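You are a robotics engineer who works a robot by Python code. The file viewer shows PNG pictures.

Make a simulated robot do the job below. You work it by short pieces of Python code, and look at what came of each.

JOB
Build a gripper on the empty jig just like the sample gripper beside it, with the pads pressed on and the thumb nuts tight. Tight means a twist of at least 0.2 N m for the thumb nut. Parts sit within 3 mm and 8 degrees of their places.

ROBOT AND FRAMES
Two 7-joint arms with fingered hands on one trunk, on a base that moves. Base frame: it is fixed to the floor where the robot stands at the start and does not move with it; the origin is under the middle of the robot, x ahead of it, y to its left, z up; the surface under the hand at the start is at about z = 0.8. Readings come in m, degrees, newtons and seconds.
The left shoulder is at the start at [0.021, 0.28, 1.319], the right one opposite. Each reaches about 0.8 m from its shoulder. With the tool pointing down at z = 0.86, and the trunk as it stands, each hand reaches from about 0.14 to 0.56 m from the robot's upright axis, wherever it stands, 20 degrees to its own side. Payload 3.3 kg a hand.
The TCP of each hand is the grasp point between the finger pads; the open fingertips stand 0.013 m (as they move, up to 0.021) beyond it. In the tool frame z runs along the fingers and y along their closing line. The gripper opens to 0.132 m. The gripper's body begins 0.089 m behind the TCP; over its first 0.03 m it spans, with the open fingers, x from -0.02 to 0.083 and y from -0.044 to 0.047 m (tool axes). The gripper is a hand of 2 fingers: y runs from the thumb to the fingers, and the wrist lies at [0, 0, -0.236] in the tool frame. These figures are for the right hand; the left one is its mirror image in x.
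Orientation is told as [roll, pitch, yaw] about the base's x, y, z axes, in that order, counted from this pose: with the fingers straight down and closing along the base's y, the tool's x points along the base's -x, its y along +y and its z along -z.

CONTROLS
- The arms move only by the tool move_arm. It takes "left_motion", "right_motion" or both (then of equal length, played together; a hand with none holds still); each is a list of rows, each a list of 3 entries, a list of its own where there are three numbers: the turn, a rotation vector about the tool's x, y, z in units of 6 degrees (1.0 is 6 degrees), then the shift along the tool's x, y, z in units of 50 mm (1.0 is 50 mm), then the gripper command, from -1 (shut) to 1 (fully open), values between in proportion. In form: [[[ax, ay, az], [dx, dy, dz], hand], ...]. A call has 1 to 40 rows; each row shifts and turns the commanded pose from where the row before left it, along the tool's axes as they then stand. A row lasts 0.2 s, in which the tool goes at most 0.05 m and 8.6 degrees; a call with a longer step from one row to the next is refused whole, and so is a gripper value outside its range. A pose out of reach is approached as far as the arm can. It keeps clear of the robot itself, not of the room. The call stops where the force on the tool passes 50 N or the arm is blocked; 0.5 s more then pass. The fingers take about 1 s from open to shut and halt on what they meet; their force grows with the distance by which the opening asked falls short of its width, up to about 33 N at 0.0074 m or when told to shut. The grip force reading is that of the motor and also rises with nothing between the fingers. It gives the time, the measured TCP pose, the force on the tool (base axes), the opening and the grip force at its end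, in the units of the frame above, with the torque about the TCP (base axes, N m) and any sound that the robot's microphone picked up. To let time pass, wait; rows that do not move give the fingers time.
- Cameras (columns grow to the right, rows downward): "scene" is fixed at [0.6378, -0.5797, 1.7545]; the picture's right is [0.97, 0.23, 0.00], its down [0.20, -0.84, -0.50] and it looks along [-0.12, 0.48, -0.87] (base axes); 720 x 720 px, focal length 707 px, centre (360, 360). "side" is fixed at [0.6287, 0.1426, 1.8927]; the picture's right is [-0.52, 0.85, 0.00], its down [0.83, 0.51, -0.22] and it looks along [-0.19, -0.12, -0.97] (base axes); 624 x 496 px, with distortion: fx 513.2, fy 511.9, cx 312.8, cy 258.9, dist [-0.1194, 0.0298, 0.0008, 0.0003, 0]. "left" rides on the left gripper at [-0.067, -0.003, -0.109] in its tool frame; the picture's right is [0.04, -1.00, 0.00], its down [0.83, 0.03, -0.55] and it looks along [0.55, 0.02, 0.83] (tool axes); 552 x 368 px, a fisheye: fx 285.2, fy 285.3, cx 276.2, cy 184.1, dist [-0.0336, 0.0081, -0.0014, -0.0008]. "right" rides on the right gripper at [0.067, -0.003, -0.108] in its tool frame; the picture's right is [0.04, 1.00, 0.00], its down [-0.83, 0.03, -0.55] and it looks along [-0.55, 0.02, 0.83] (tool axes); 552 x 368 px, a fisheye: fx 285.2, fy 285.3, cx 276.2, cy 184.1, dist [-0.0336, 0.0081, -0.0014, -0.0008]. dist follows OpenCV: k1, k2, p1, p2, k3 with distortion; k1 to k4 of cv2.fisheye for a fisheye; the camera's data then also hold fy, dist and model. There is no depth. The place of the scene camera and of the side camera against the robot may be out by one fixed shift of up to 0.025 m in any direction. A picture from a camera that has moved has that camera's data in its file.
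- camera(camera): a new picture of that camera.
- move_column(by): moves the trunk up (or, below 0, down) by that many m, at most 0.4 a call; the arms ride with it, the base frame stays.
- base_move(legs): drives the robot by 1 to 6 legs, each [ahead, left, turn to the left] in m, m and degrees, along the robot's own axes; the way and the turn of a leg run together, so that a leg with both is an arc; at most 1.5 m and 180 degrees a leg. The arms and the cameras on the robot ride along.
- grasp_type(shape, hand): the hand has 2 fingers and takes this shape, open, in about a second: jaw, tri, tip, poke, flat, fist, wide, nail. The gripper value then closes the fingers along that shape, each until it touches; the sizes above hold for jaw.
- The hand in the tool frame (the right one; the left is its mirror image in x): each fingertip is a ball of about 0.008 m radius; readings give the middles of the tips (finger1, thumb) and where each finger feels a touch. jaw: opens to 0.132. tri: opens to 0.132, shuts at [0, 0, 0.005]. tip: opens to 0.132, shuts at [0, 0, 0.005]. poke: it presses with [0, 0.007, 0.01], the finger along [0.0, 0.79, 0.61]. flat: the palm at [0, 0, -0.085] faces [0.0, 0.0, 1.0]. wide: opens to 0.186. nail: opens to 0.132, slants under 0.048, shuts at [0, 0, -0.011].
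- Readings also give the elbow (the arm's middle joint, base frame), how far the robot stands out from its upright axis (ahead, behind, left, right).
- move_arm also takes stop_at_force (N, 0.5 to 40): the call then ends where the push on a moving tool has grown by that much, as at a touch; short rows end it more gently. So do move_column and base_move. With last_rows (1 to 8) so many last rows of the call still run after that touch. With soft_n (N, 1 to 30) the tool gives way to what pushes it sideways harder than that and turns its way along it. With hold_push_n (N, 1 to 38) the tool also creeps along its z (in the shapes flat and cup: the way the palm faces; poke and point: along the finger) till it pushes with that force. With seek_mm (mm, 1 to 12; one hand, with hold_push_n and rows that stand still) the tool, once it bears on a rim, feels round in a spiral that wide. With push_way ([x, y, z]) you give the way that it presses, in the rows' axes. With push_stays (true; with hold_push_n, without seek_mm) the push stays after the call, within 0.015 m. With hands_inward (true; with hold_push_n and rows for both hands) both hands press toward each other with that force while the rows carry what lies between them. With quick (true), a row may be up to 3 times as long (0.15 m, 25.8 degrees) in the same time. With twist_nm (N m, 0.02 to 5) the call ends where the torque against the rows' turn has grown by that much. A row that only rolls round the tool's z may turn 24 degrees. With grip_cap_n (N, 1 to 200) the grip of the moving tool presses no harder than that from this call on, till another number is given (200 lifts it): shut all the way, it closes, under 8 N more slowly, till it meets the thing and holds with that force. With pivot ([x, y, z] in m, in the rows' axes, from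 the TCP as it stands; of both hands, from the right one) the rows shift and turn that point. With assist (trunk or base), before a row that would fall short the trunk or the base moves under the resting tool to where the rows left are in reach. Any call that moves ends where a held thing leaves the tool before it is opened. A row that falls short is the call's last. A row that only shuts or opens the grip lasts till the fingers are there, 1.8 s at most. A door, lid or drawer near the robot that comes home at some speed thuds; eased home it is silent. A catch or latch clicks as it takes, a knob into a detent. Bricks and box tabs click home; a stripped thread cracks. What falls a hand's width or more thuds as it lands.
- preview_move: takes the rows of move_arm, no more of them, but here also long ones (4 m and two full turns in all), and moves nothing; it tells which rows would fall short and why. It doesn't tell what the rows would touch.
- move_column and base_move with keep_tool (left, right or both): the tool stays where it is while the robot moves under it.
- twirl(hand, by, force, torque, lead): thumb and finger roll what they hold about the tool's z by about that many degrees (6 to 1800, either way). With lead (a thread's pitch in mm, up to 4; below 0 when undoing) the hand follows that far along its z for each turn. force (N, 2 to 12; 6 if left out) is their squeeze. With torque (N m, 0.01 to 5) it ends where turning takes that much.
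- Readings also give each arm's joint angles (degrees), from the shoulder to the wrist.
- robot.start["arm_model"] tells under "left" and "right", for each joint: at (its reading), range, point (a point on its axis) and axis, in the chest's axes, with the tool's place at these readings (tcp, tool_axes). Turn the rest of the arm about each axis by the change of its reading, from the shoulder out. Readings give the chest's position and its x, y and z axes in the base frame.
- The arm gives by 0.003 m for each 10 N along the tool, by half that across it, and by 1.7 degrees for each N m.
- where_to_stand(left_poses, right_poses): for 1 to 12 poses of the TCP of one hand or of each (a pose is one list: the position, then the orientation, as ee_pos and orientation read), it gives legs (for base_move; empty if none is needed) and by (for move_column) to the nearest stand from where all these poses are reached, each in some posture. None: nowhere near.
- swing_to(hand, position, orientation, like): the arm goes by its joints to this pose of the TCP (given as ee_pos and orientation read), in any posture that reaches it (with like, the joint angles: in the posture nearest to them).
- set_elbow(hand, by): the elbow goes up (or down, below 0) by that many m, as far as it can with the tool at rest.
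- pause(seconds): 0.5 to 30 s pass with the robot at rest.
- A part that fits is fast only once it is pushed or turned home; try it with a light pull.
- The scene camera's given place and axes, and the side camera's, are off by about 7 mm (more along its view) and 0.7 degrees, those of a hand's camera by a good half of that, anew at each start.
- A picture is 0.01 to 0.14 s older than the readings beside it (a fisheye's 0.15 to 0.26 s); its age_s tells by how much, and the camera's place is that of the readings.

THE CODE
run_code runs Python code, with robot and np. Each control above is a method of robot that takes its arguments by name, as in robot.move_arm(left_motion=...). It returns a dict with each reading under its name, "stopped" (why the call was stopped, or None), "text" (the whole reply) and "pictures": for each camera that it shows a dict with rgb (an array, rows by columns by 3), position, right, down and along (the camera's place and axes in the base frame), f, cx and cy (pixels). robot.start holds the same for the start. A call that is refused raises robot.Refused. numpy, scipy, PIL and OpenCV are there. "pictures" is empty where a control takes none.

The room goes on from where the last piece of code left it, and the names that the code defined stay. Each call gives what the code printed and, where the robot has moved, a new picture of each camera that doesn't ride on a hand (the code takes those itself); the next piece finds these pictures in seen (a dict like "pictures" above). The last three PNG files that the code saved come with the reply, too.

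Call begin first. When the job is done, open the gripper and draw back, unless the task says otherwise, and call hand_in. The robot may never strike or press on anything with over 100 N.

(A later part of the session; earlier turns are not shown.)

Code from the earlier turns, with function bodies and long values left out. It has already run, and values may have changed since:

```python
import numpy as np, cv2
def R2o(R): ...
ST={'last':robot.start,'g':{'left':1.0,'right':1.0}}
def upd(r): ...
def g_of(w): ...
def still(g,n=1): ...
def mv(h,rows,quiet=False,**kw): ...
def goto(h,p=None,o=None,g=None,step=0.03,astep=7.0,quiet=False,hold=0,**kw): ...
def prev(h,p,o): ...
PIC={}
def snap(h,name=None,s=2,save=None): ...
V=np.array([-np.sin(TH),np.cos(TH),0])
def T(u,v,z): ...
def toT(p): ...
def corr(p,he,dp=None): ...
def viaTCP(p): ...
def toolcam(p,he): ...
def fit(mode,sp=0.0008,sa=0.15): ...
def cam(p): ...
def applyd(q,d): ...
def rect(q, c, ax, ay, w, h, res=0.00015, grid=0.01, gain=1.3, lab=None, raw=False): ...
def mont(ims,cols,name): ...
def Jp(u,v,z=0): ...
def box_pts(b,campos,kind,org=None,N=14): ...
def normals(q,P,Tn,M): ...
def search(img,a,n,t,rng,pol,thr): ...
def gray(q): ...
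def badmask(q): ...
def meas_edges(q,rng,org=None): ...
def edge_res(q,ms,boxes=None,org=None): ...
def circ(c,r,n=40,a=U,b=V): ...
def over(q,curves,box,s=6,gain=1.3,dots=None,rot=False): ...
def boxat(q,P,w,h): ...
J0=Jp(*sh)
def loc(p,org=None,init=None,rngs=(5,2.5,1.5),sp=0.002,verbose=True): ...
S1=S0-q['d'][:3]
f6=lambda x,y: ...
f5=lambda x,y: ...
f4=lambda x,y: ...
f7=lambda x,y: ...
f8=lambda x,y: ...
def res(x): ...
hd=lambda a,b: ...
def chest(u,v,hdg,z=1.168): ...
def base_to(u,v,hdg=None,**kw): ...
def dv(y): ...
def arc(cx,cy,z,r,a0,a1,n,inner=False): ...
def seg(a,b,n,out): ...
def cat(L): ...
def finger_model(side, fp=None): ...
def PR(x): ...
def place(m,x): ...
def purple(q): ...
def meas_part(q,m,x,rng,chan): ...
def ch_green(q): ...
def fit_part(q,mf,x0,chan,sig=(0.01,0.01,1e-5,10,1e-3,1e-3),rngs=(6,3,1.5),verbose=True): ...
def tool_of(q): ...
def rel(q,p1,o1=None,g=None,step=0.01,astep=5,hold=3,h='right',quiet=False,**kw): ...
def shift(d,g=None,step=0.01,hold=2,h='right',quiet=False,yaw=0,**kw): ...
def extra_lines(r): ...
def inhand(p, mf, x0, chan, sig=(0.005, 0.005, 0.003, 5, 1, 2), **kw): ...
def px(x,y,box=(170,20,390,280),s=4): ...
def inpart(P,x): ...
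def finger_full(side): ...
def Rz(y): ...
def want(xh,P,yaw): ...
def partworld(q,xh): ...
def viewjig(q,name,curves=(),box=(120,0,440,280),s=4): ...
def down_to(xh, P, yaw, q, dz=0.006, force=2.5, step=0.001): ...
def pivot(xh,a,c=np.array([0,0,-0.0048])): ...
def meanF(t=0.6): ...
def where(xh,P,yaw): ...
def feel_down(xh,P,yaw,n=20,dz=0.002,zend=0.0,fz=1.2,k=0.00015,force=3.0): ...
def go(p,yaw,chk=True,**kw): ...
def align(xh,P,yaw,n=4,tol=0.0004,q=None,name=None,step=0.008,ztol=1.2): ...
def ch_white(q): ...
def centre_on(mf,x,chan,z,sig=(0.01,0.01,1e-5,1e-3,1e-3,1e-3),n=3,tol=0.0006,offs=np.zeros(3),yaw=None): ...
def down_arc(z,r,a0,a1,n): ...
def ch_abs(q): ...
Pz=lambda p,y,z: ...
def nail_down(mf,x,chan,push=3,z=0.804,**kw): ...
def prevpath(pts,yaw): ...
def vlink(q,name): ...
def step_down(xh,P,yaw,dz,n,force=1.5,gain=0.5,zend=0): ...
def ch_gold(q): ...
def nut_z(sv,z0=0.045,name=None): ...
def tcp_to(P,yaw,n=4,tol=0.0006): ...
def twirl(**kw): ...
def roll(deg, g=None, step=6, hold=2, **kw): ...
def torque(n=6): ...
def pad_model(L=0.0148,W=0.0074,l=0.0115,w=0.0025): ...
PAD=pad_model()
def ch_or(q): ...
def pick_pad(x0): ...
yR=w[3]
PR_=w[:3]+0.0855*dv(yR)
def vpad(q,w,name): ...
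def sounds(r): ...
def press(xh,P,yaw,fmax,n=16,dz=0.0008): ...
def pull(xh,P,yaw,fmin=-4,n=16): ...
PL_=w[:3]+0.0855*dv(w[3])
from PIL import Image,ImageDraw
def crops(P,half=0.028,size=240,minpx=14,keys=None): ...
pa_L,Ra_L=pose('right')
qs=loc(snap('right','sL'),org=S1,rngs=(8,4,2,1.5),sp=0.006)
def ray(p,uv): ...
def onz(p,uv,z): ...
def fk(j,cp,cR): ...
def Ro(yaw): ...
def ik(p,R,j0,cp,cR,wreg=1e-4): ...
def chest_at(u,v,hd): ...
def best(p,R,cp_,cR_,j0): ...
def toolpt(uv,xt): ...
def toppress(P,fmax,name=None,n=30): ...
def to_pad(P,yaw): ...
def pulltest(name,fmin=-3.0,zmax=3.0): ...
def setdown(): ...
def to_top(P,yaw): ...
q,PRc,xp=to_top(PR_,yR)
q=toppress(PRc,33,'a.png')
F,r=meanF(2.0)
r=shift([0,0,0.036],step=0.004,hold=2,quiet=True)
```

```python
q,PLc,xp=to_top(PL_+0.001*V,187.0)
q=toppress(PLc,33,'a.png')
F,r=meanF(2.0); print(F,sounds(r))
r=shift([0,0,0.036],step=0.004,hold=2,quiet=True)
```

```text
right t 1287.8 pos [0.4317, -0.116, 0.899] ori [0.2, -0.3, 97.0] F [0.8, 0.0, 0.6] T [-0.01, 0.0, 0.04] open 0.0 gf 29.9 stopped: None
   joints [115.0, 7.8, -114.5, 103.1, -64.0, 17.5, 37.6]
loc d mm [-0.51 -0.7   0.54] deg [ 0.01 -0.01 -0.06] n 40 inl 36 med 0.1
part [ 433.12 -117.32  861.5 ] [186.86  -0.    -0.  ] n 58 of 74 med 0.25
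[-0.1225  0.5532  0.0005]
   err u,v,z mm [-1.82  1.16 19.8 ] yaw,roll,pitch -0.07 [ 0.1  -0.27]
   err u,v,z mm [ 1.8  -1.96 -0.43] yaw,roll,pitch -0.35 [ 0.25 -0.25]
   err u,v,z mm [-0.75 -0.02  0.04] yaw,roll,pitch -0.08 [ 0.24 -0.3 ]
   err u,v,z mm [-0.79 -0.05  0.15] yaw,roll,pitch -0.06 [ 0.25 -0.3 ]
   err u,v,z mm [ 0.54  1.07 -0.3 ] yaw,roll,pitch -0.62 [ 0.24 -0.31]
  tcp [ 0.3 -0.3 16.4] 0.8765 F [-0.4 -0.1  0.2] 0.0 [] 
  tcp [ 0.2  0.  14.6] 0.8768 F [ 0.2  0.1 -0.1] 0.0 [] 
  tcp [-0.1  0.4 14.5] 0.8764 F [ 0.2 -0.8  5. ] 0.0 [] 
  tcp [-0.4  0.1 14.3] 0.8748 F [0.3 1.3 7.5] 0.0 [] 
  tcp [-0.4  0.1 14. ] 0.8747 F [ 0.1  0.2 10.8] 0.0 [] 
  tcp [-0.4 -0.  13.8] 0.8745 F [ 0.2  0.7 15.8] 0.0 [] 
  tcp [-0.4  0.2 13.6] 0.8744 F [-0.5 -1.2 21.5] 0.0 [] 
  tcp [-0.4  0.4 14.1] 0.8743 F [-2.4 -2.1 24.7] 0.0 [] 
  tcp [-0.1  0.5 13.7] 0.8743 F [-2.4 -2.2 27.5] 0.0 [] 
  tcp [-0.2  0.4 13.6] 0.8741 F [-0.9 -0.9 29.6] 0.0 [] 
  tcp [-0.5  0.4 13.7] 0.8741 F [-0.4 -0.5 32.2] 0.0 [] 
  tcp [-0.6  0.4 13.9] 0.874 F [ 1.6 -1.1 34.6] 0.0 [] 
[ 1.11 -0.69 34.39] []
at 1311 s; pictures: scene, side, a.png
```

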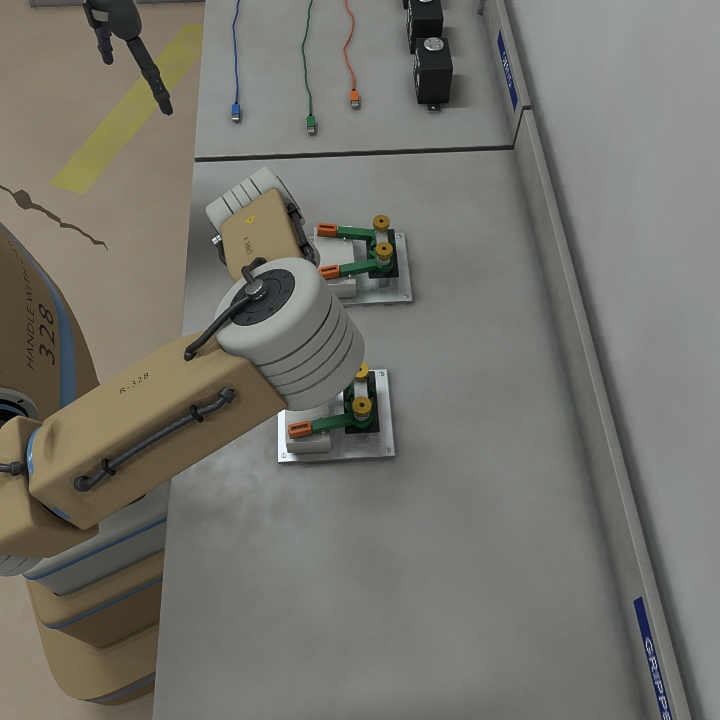

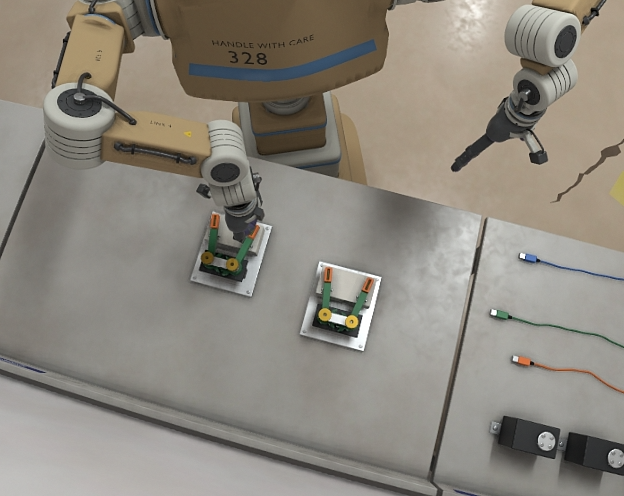

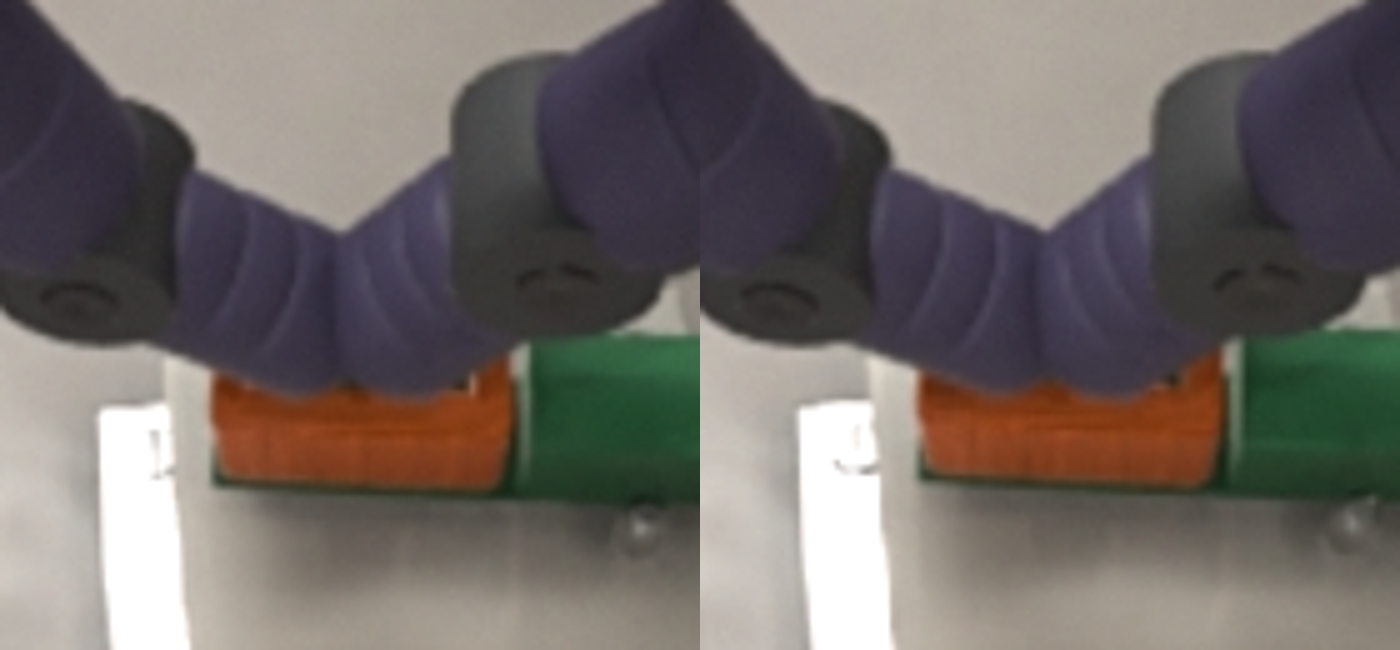

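```python
r=mv('right',still(g_of(0.06),6),quiet=True)
r=go(np.r_[pa_L[:2],0.915],186.7,step=0.02)
r=goto('right',pa_L,[0.2,1.4,186.7],hold=4)
qb=loc(snap('right','fin1'),rngs=(8,4,2,1.5),sp=0.006)
mont([over(qb,[],(240,0,430,200),4,rot=True),over(qs,[],(240,0,430,200),4,rot=True)],2,'a.png')
for nm,qq,o in (('mine',qb,J0),('sample',qs,S1)):
    for P,yw in ((PR_,206.7),(PL_,187.1)):
        x=fit_part(qq,PAD,np.r_[P+o-J0,yw,0,0],ch_or,sig=(0.003,0.003,1e-5,3,1e-3,1e-3),verbose=False); print(nm,(toT(x[:3]-o)*1000).round(1),x[3].round(1))
p0,R=tool_of(cam(PIC['r2'])); print(p0,R2o(R),toT(p0-S1))
```

```text
right t 1316.6 pos [0.4321, -0.1188, 0.914] ori [0.1, 0.0, -173.1] F [0.7, 0.9, 0.6] T [0.0, 0.0, 0.0] open 0.0597 gf 0.1 stopped: None
   joints [124.5, 4.9, -123.5, 105.6, -52.7, 23.7, -48.0]
right t 1317.6 pos [0.4311, -0.1186, 0.9045] ori [0.0, 1.5, -173.7] F [-0.9, 0.9, 0.2] T [-0.02, 0.01, 0.02] open 0.0597 gf 0.1 stopped: None
loc d mm [ 0.98  0.2  -0.28] deg [ 0.01  0.05 -0.04] n 30 inl 29 med 0.12
mine [-84.9 -43.1  17. ] 207.8
mine [-84.9  42.2  17. ] 187.2
sample [-84.6 -42.1  17. ] 207.4
sample [-84.4  41.8  17. ] 187.1
[0.4894 0.0672 0.9123] [ -0.383  -41.762  106.9782] [-0.0277 -0.0554  0.0654]
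at 1318 s; pictures: scene, side, a.png
```

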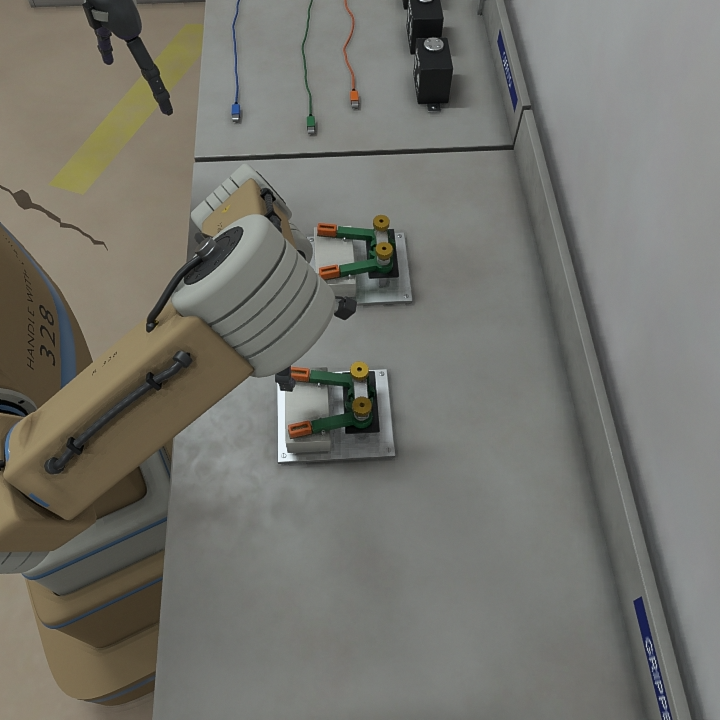

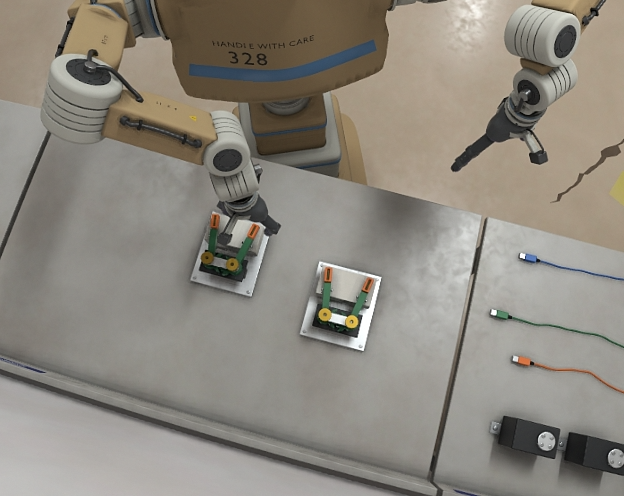

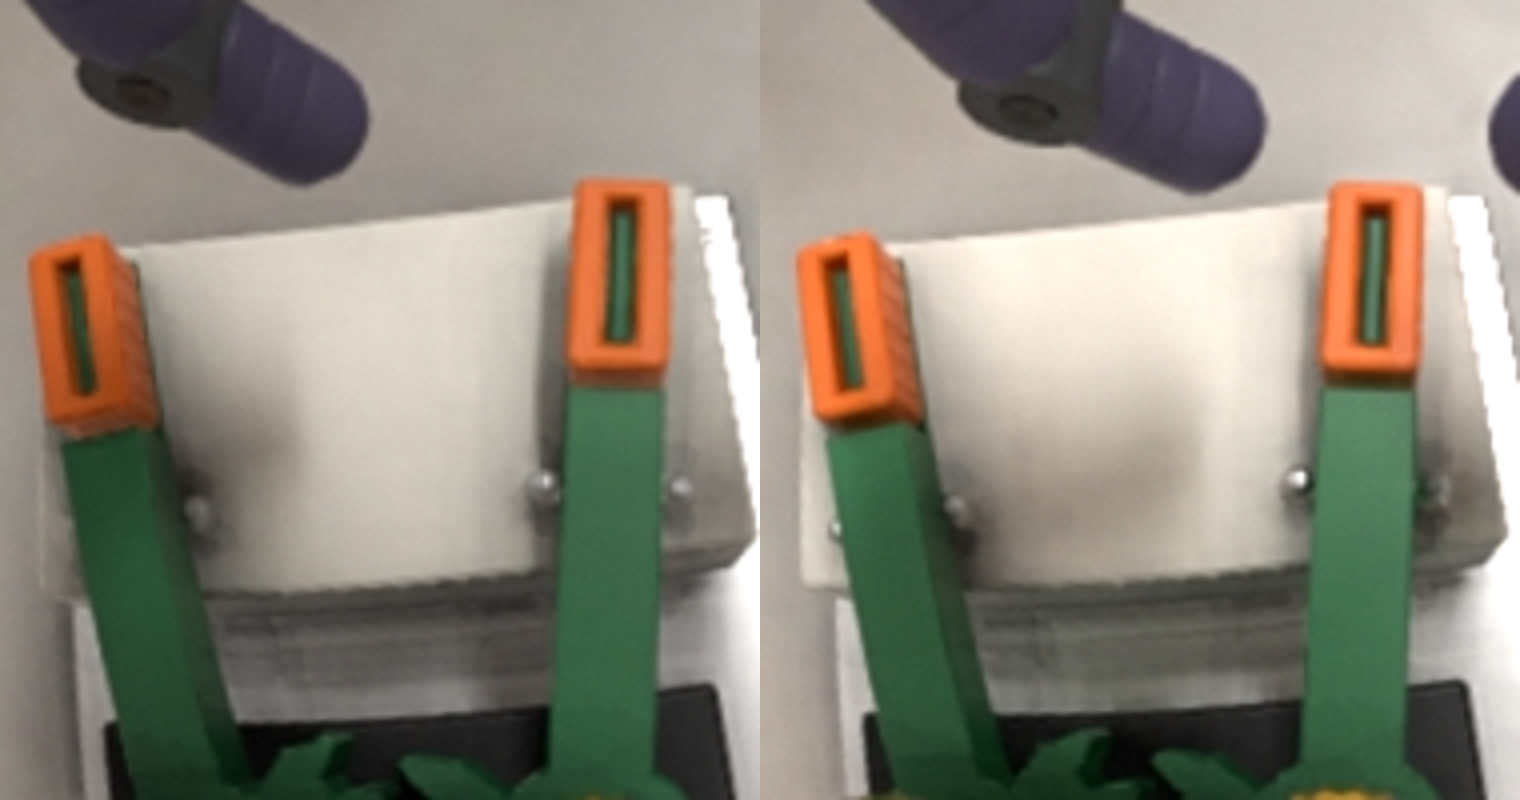

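```python
q=to_pad(PR_-0.001*V,207.5)
dz=pulltest('a.png',fmin=-1.3,zmax=2.8)
F,r=meanF(1.5); print('held',toT(F).round(1))
def setdown2(name):
    F,r=meanF(0.5); ims=[]
    for i in range(10):
        lat=np.clip(F[:2]*0.0001,-0.0003,0.0003) if np.hypot(*F[:2])>0.8 else np.zeros(2)
        r=shift(np.r_[lat,-0.0007],hold=2,quiet=True); F,r=meanF(0.8); q=loc(snap('right'),init=ST.get('d'),rngs=(5,2.5,1.5),sp=0.004,verbose=False)
        print('  z',round((tool_of(q)[0][2]-PR_[2])*1000,1),'F',toT(F).round(1),sounds(r),r['stopped'])
        ims.append(over(q,[],(255,115,305,205),6,rot=True,gain=1.3))
        if F[2]>1.5: break
    mont(ims,5,name)
    r=mv('right',still(g_of(0.026),6),quiet=True); print('open',r['right_opening'])
    r=shift([0,0,0.036],step=0.01,hold=1,quiet=True)
setdown2('b.png')
```

```text
right t 1319.1 pos [0.4589, -0.1976, 0.8958] ori [-0.3, 0.3, -152.2] F [-0.5, 0.0, -0.1] T [0.02, 0.01, -0.02] open 0.0597 gf 0.0 stopped: None
   joints [125.1, 18.9, -127.7, 122.0, -52.3, 13.5, -70.6]
right t 1322.0 pos [0.459, -0.1983, 0.8863] ori [0.2, -0.3, -152.2] F [0.5, 0.2, -0.1] T [0.02, -0.01, -0.01] open 0.025 gf 0.0 stopped: None
   joints [122.2, 19.1, -126.7, 120.7, -54.1, 12.6, -71.5]
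loc d mm [ 0.33  0.11 -0.13] deg [ 0.    0.02 -0.17] n 44 inl 42 med 0.12
part [ 457.59 -198.88  861.5 ] [207.33  -0.    -0.  ] n 62 of 74 med 0.34
[-0.6462 -0.0636  0.0001]
   err u,v,z mm [ 1.04  0.57 23.28] yaw,roll,pitch 0.29 [ 0.16 -0.34]
   err u,v,z mm [ 0.59 -1.34  0.11] yaw,roll,pitch 0.27 [ 0.21 -0.34]
   err u,v,z mm [ 0.39 -0.23 -0.98] yaw,roll,pitch 0.31 [ 0.18 -0.31]
gripped [-0.1   0.01  0.1 ] 0.0103
  up 0.63 0.8617 F [0.7 0.1 0. ] []
  up 0.64 0.8617 F [ 0.5 -0.4 -0.1] []
  up 0.67 0.8617 F [0.2 0.2 0.1] []
  up 1.61 0.8638 F [ 0.5 -0.1 -1.3] []
held [ 0.7 -0.1 -1.3]
  z 2.1 F [ 0.6 -0.1 -1.3] [] None
  z 2.2 F [ 0.6  0.  -1.3] [] None
  z 1.1 F [-0.7 -0.  -0. ] [] None
  z 0.8 F [-2.4 -0.5 -0.2] [] None
  z -0.2 F [-2.8 -0.6 -0.2] [] None
  z -0.7 F [ 0.3 -0.3  0.7] [] None
  z -1.0 F [-1.4 -0.6  3. ] [] None
open 0.0269
at 1350 s; pictures: scene, side, a.png, b.png
```

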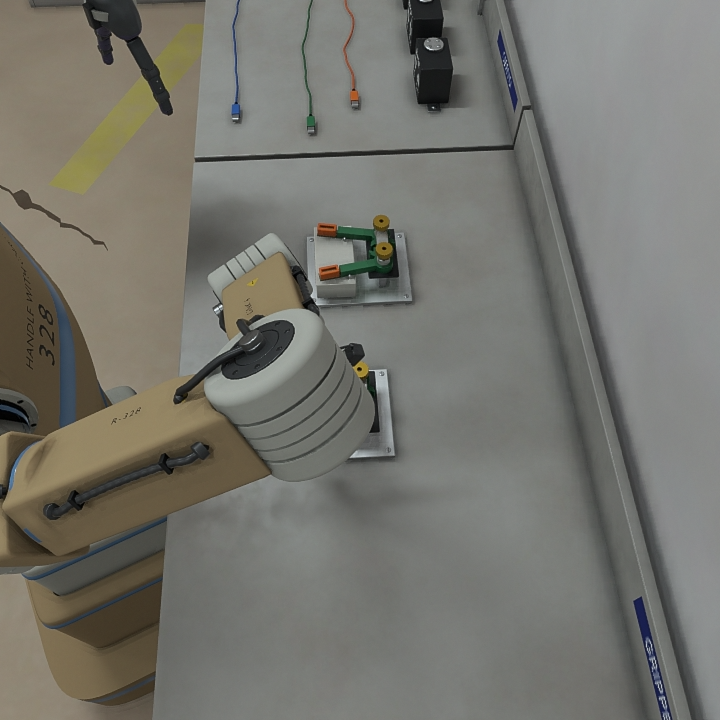

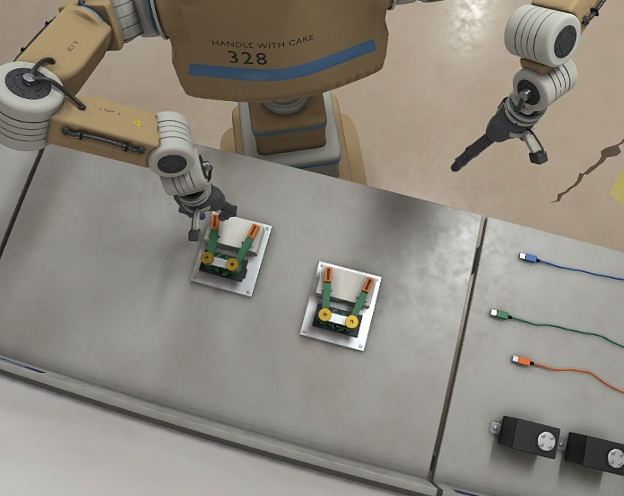

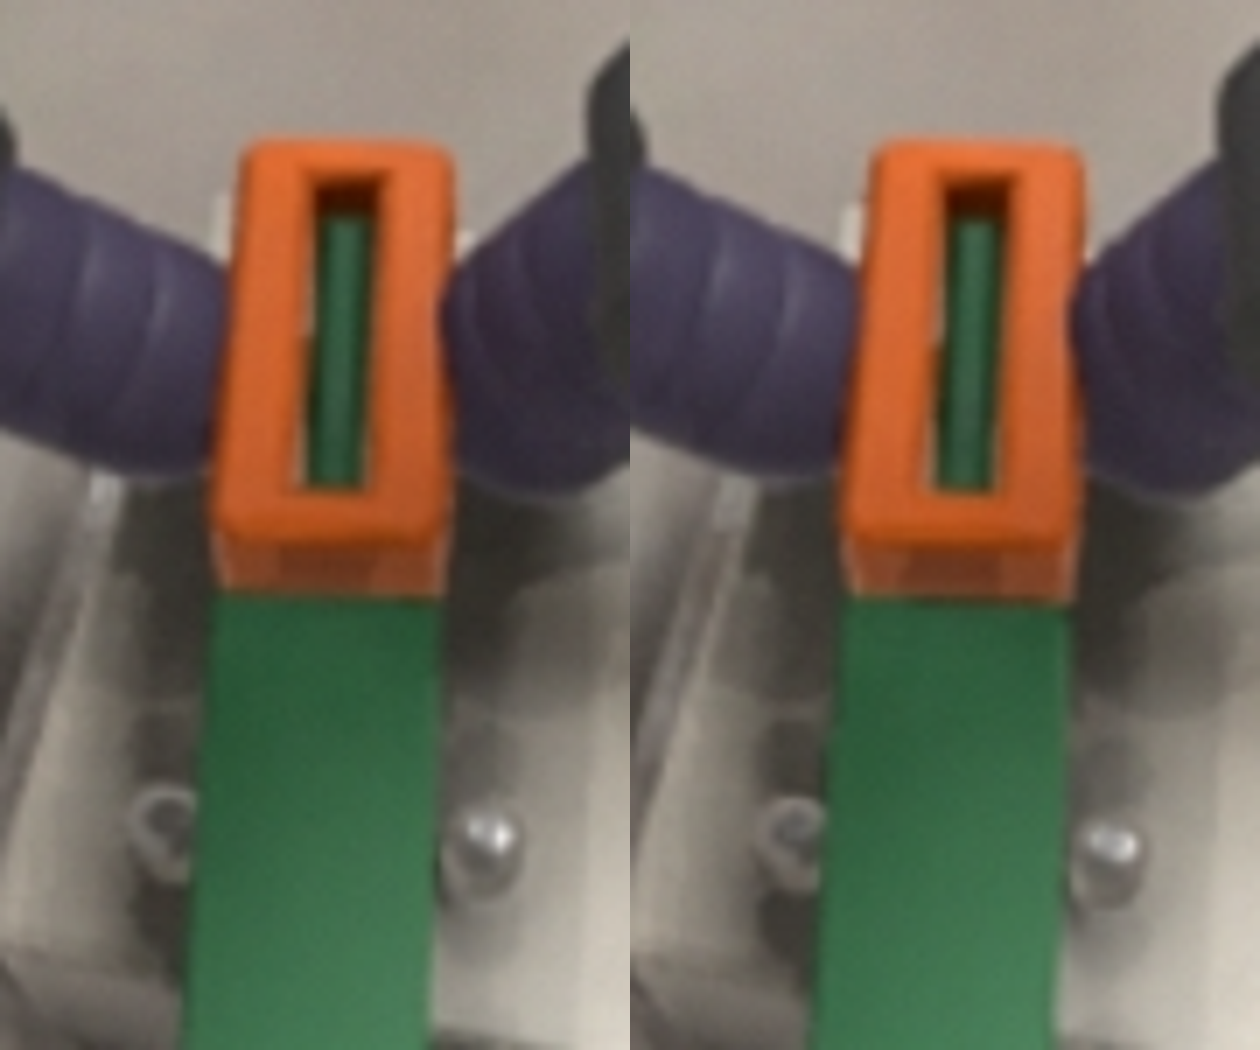

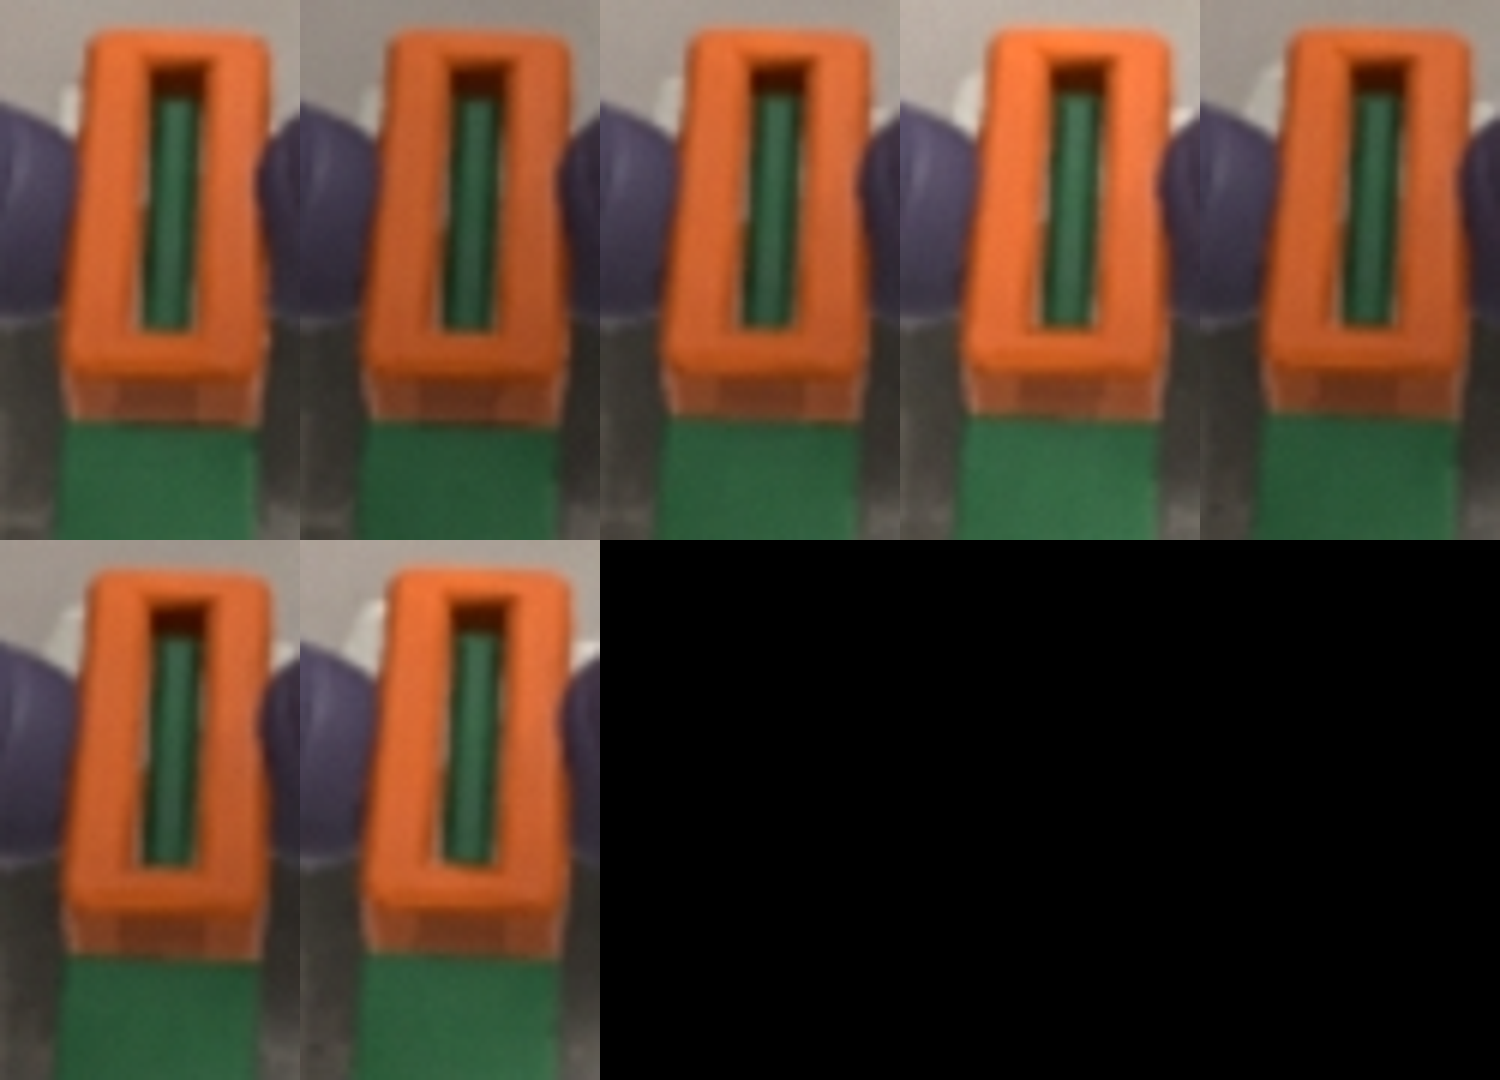

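```python
r=shift([0,0,0.04],step=0.015,hold=0,quiet=True)
r=mv('right',still(1.0,6),grip_cap_n=200,quiet=True)
p2,R2=tool_of(cam(PIC['r2'])); tg2=p2-(S1-J0); o2=list(R2o(R2))
r=go(tg2+[0,0,0.03],107,step=0.02)
print(prev('right',tg2+[0,0,0.02],o2).split('\n')[0]); print(prev('right',tg2,o2).split('\n')[0])
```

```text
right t 1356.8 pos [0.5174, -0.1947, 0.9394] ori [0.3, 0.1, 106.8] F [0.3, 0.4, -0.8] T [-0.02, -0.03, 0.01] open 0.1312 gf 0.0 stopped: None
   joints [124.2, 26.5, -120.2, 109.8, -66.7, 22.1, 13.4]
every row is in reach
every row is in reach
at 1357 s; pictures: scene, side
```

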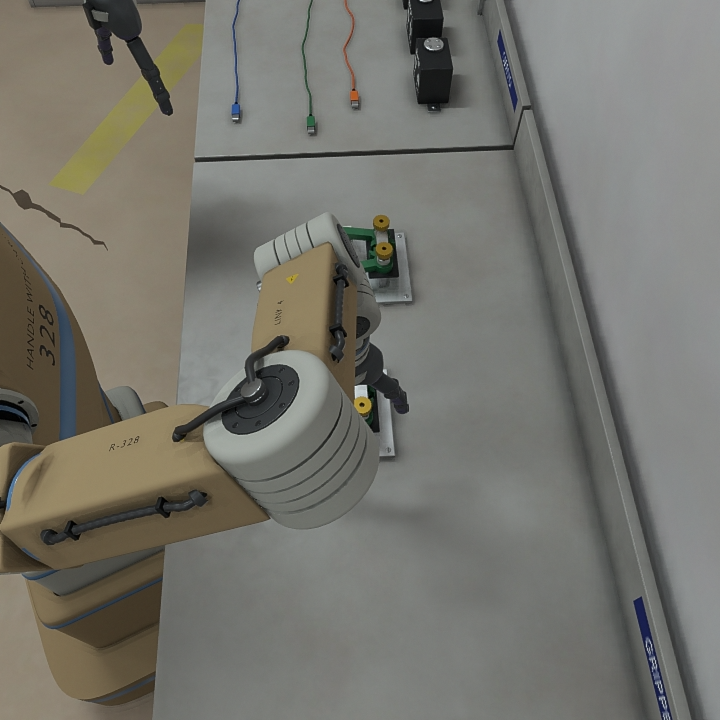

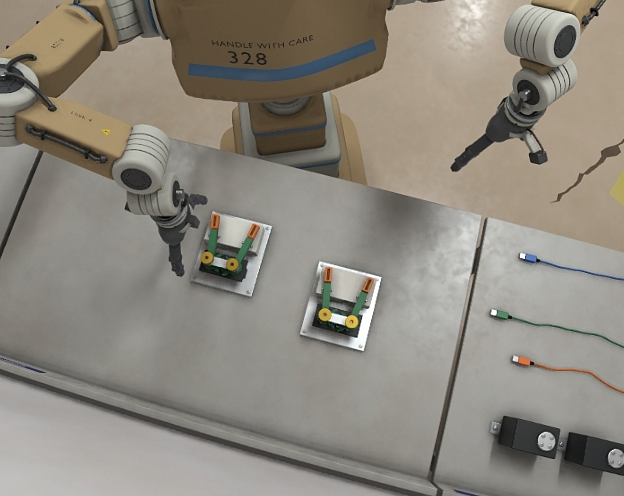

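```python
r=goto('right',tg2+[0,0,0.03],o2,hold=1)
r=goto('right',tg2,o2,hold=4,step=0.01)
p=snap('right','fin2')
mont([over(cam(p),[],(60,0,500,190),3,rot=True,gain=1.2),over(cam(PIC['r2']),[],(60,0,500,190),3,rot=True,gain=1.2)],1,'a.png')
```

```text
right t 1358.7 pos [0.5179, -0.1958, 0.9399] ori [-1.1, -42.1, 107.5] F [0.2, 0.3, 0.4] T [-0.02, -0.02, -0.02] open 0.1312 gf 0.1 stopped: None
right t 1360.4 pos [0.5131, -0.1957, 0.9097] ori [-0.1, -41.7, 107.0] F [-0.4, -0.2, -0.6] T [0.0, 0.01, 0.01] open 0.1312 gf 0.1 stopped: None
at 1360 s; pictures: scene, side, a.png
```

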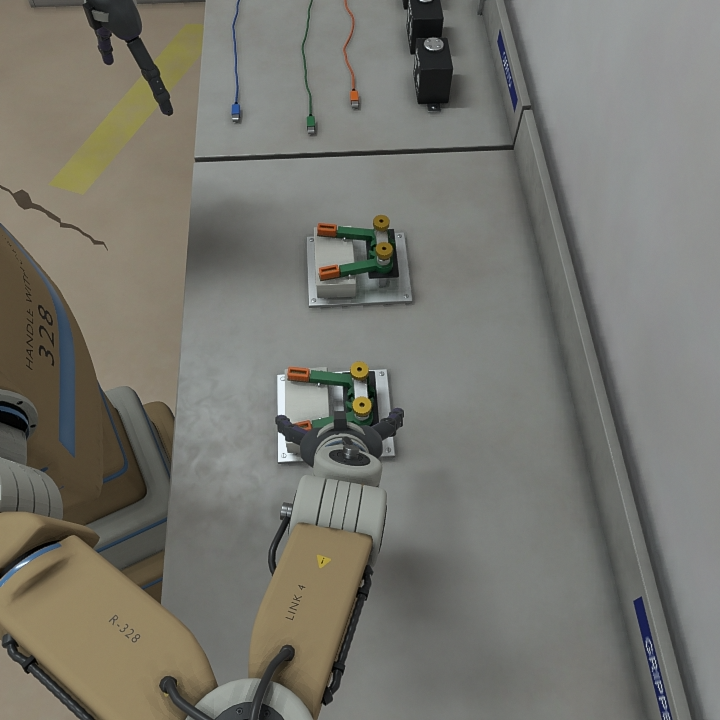

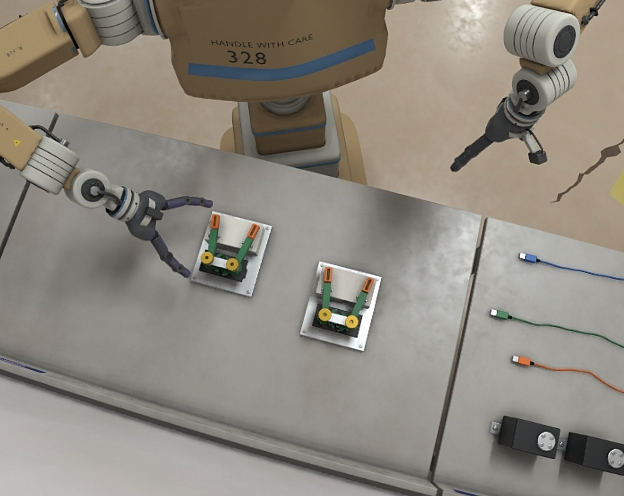

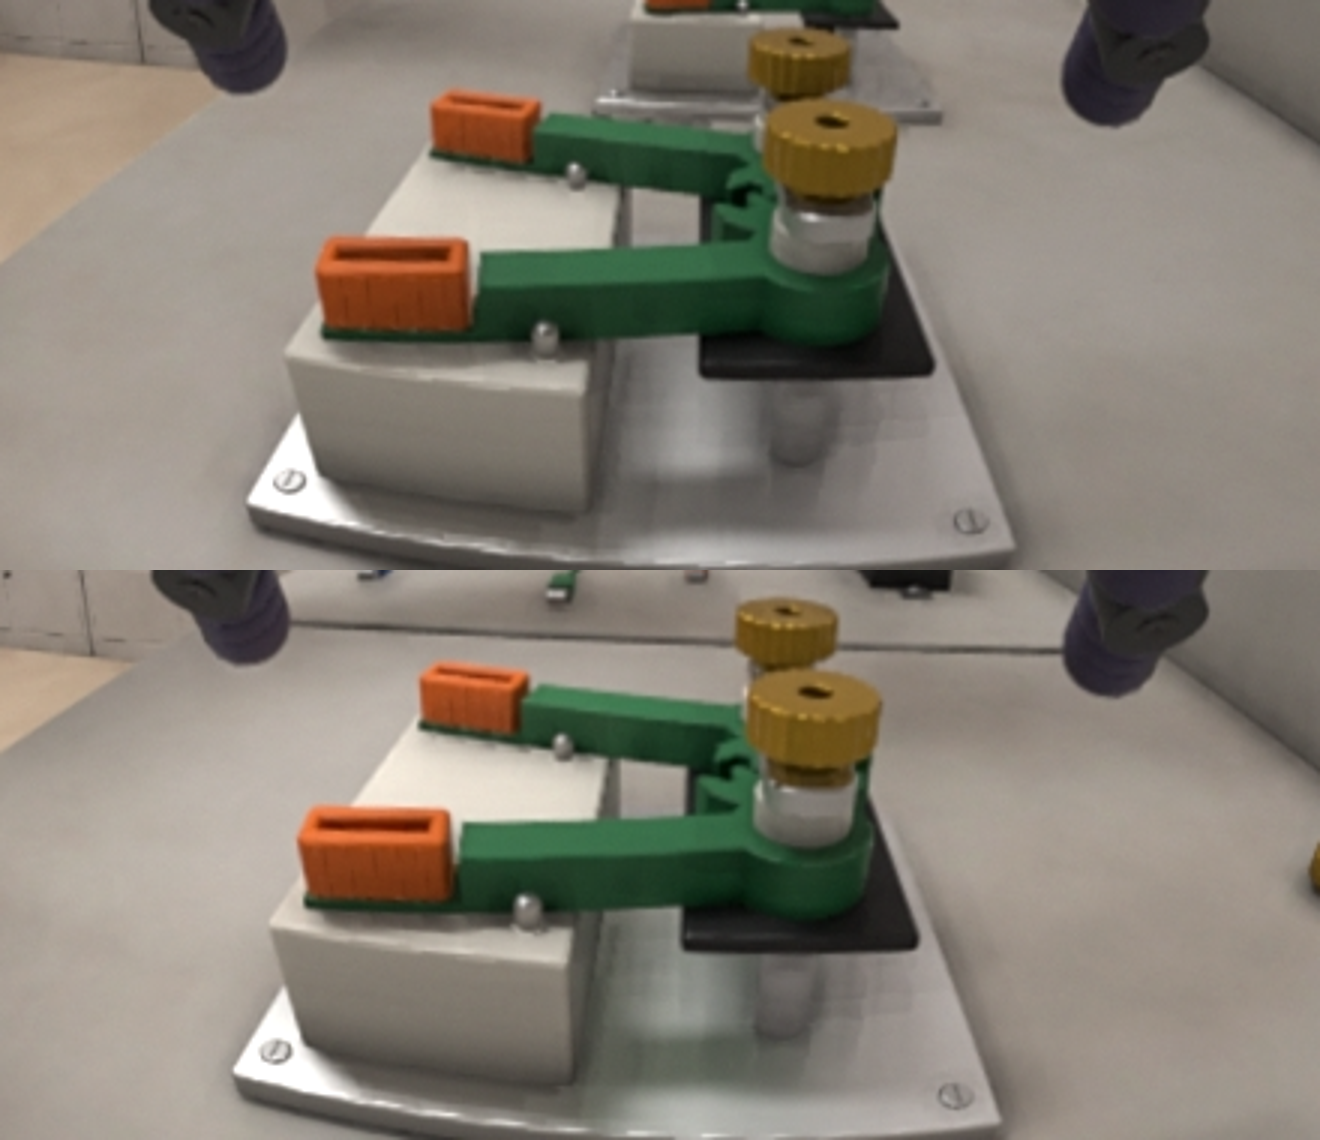

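```python
r=goto('right',tg2+[0,0,0.05],o2,hold=0,step=0.02)
r=go(T(0.45,-0.45,0.97),100,step=0.025)
r=base_to(-0.2,-0.28)
r=upd(robot.pause(seconds=2)); print(r['right_opening'],r['left_opening'],toT(r['right_ee_pos']),toT(r['left_ee_pos']),sounds(r))
a_=robot.camera(camera='side')['pictures']['side']['rgb']; b_=robot.camera(camera='scene')['pictures']['scene']['rgb']
mont([Image.fromarray(a_).crop((175,195,400,365)).resize((900,680),Image.BICUBIC),Image.fromarray(b_).crop((255,200,440,475)).resize((457,680),Image.BICUBIC)],2,'a.png')
```

```text
right t 1361.6 pos [0.5153, -0.1931, 0.9596] ori [-0.1, -41.7, 107.0] F [-0.2, 0.3, 0.3] T [0.02, -0.01, 0.01] open 0.1312 gf 0.1 stopped: None
right t 1363.6 pos [0.5644, -0.2989, 0.97] ori [-0.2, 0.0, 99.9] F [-0.5, -0.5, -0.3] T [0.02, -0.01, 0.03] open 0.1312 gf 0.0 stopped: None
   joints [134.6, 46.5, -125.1, 118.7, -74.7, 23.2, 6.6]
base [-0.2091 -0.2762] 40.0 stopped None
0.1312 0.1318 [ 0.2438 -0.4468  0.968 ] [-0.0441  0.1797  1.0273] []
at 1367 s; pictures: scene, side, a.png
```

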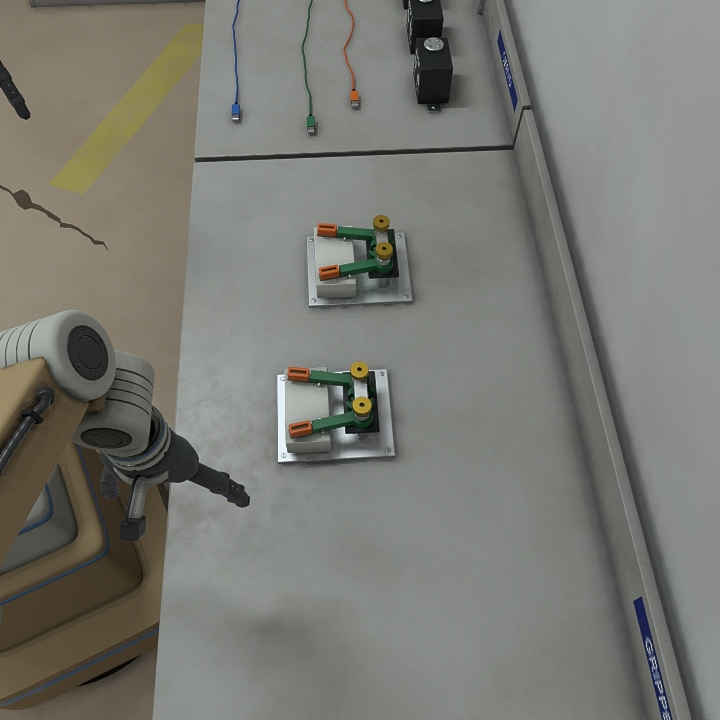

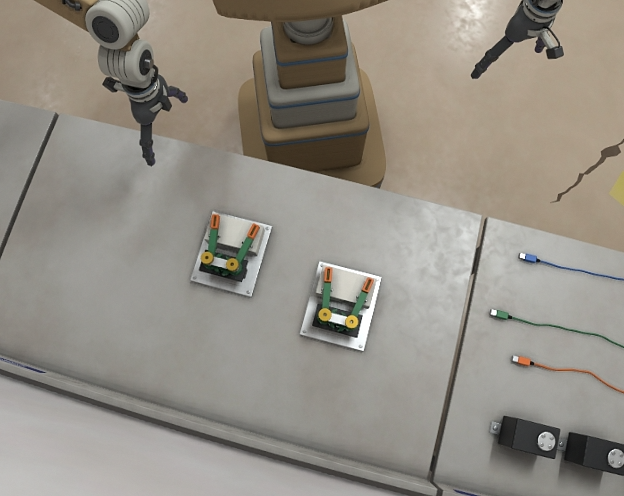

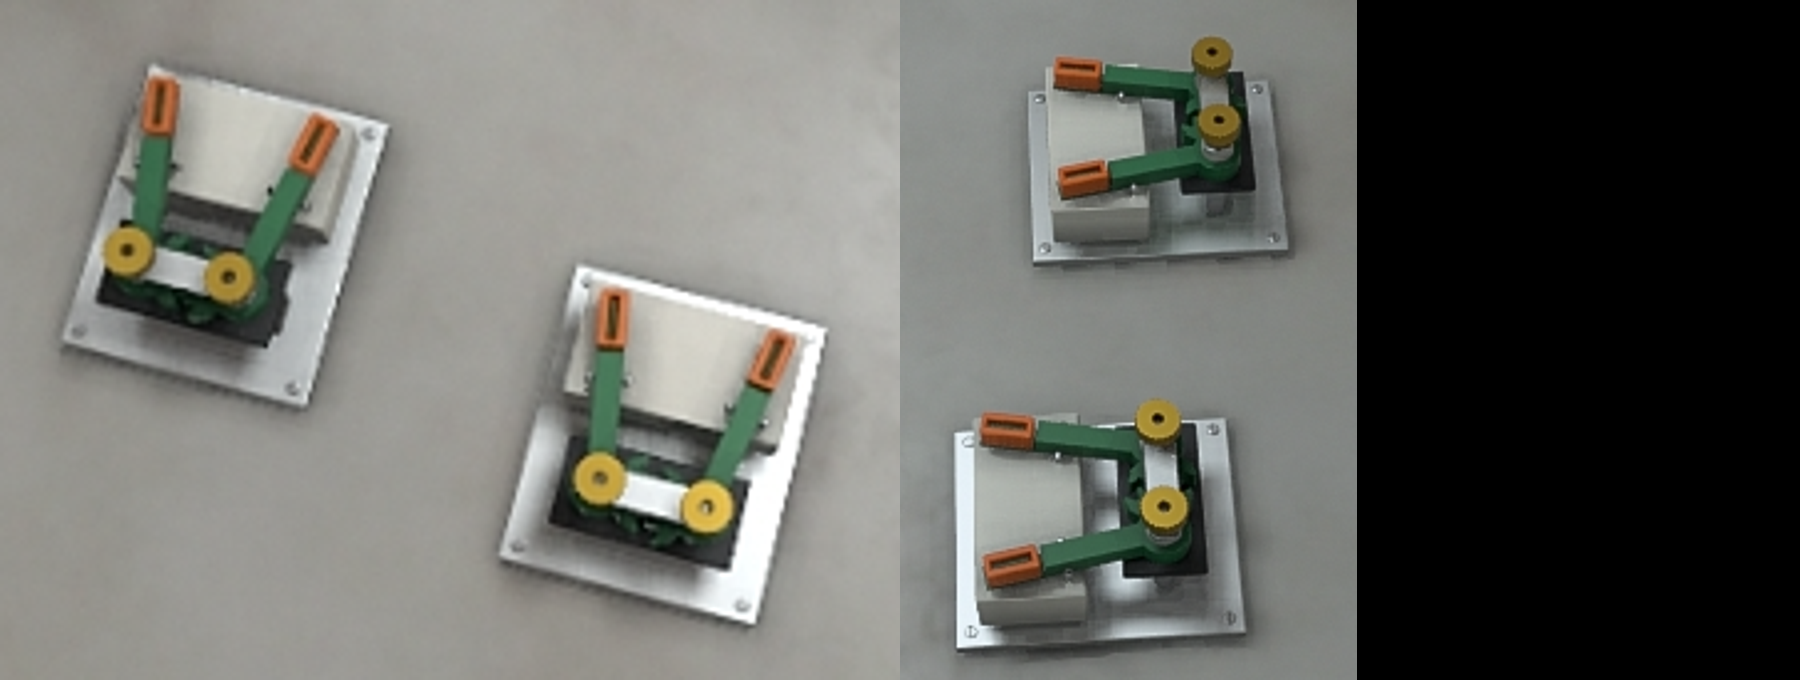

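Request:
hand_in()

```text
Handed in.
```

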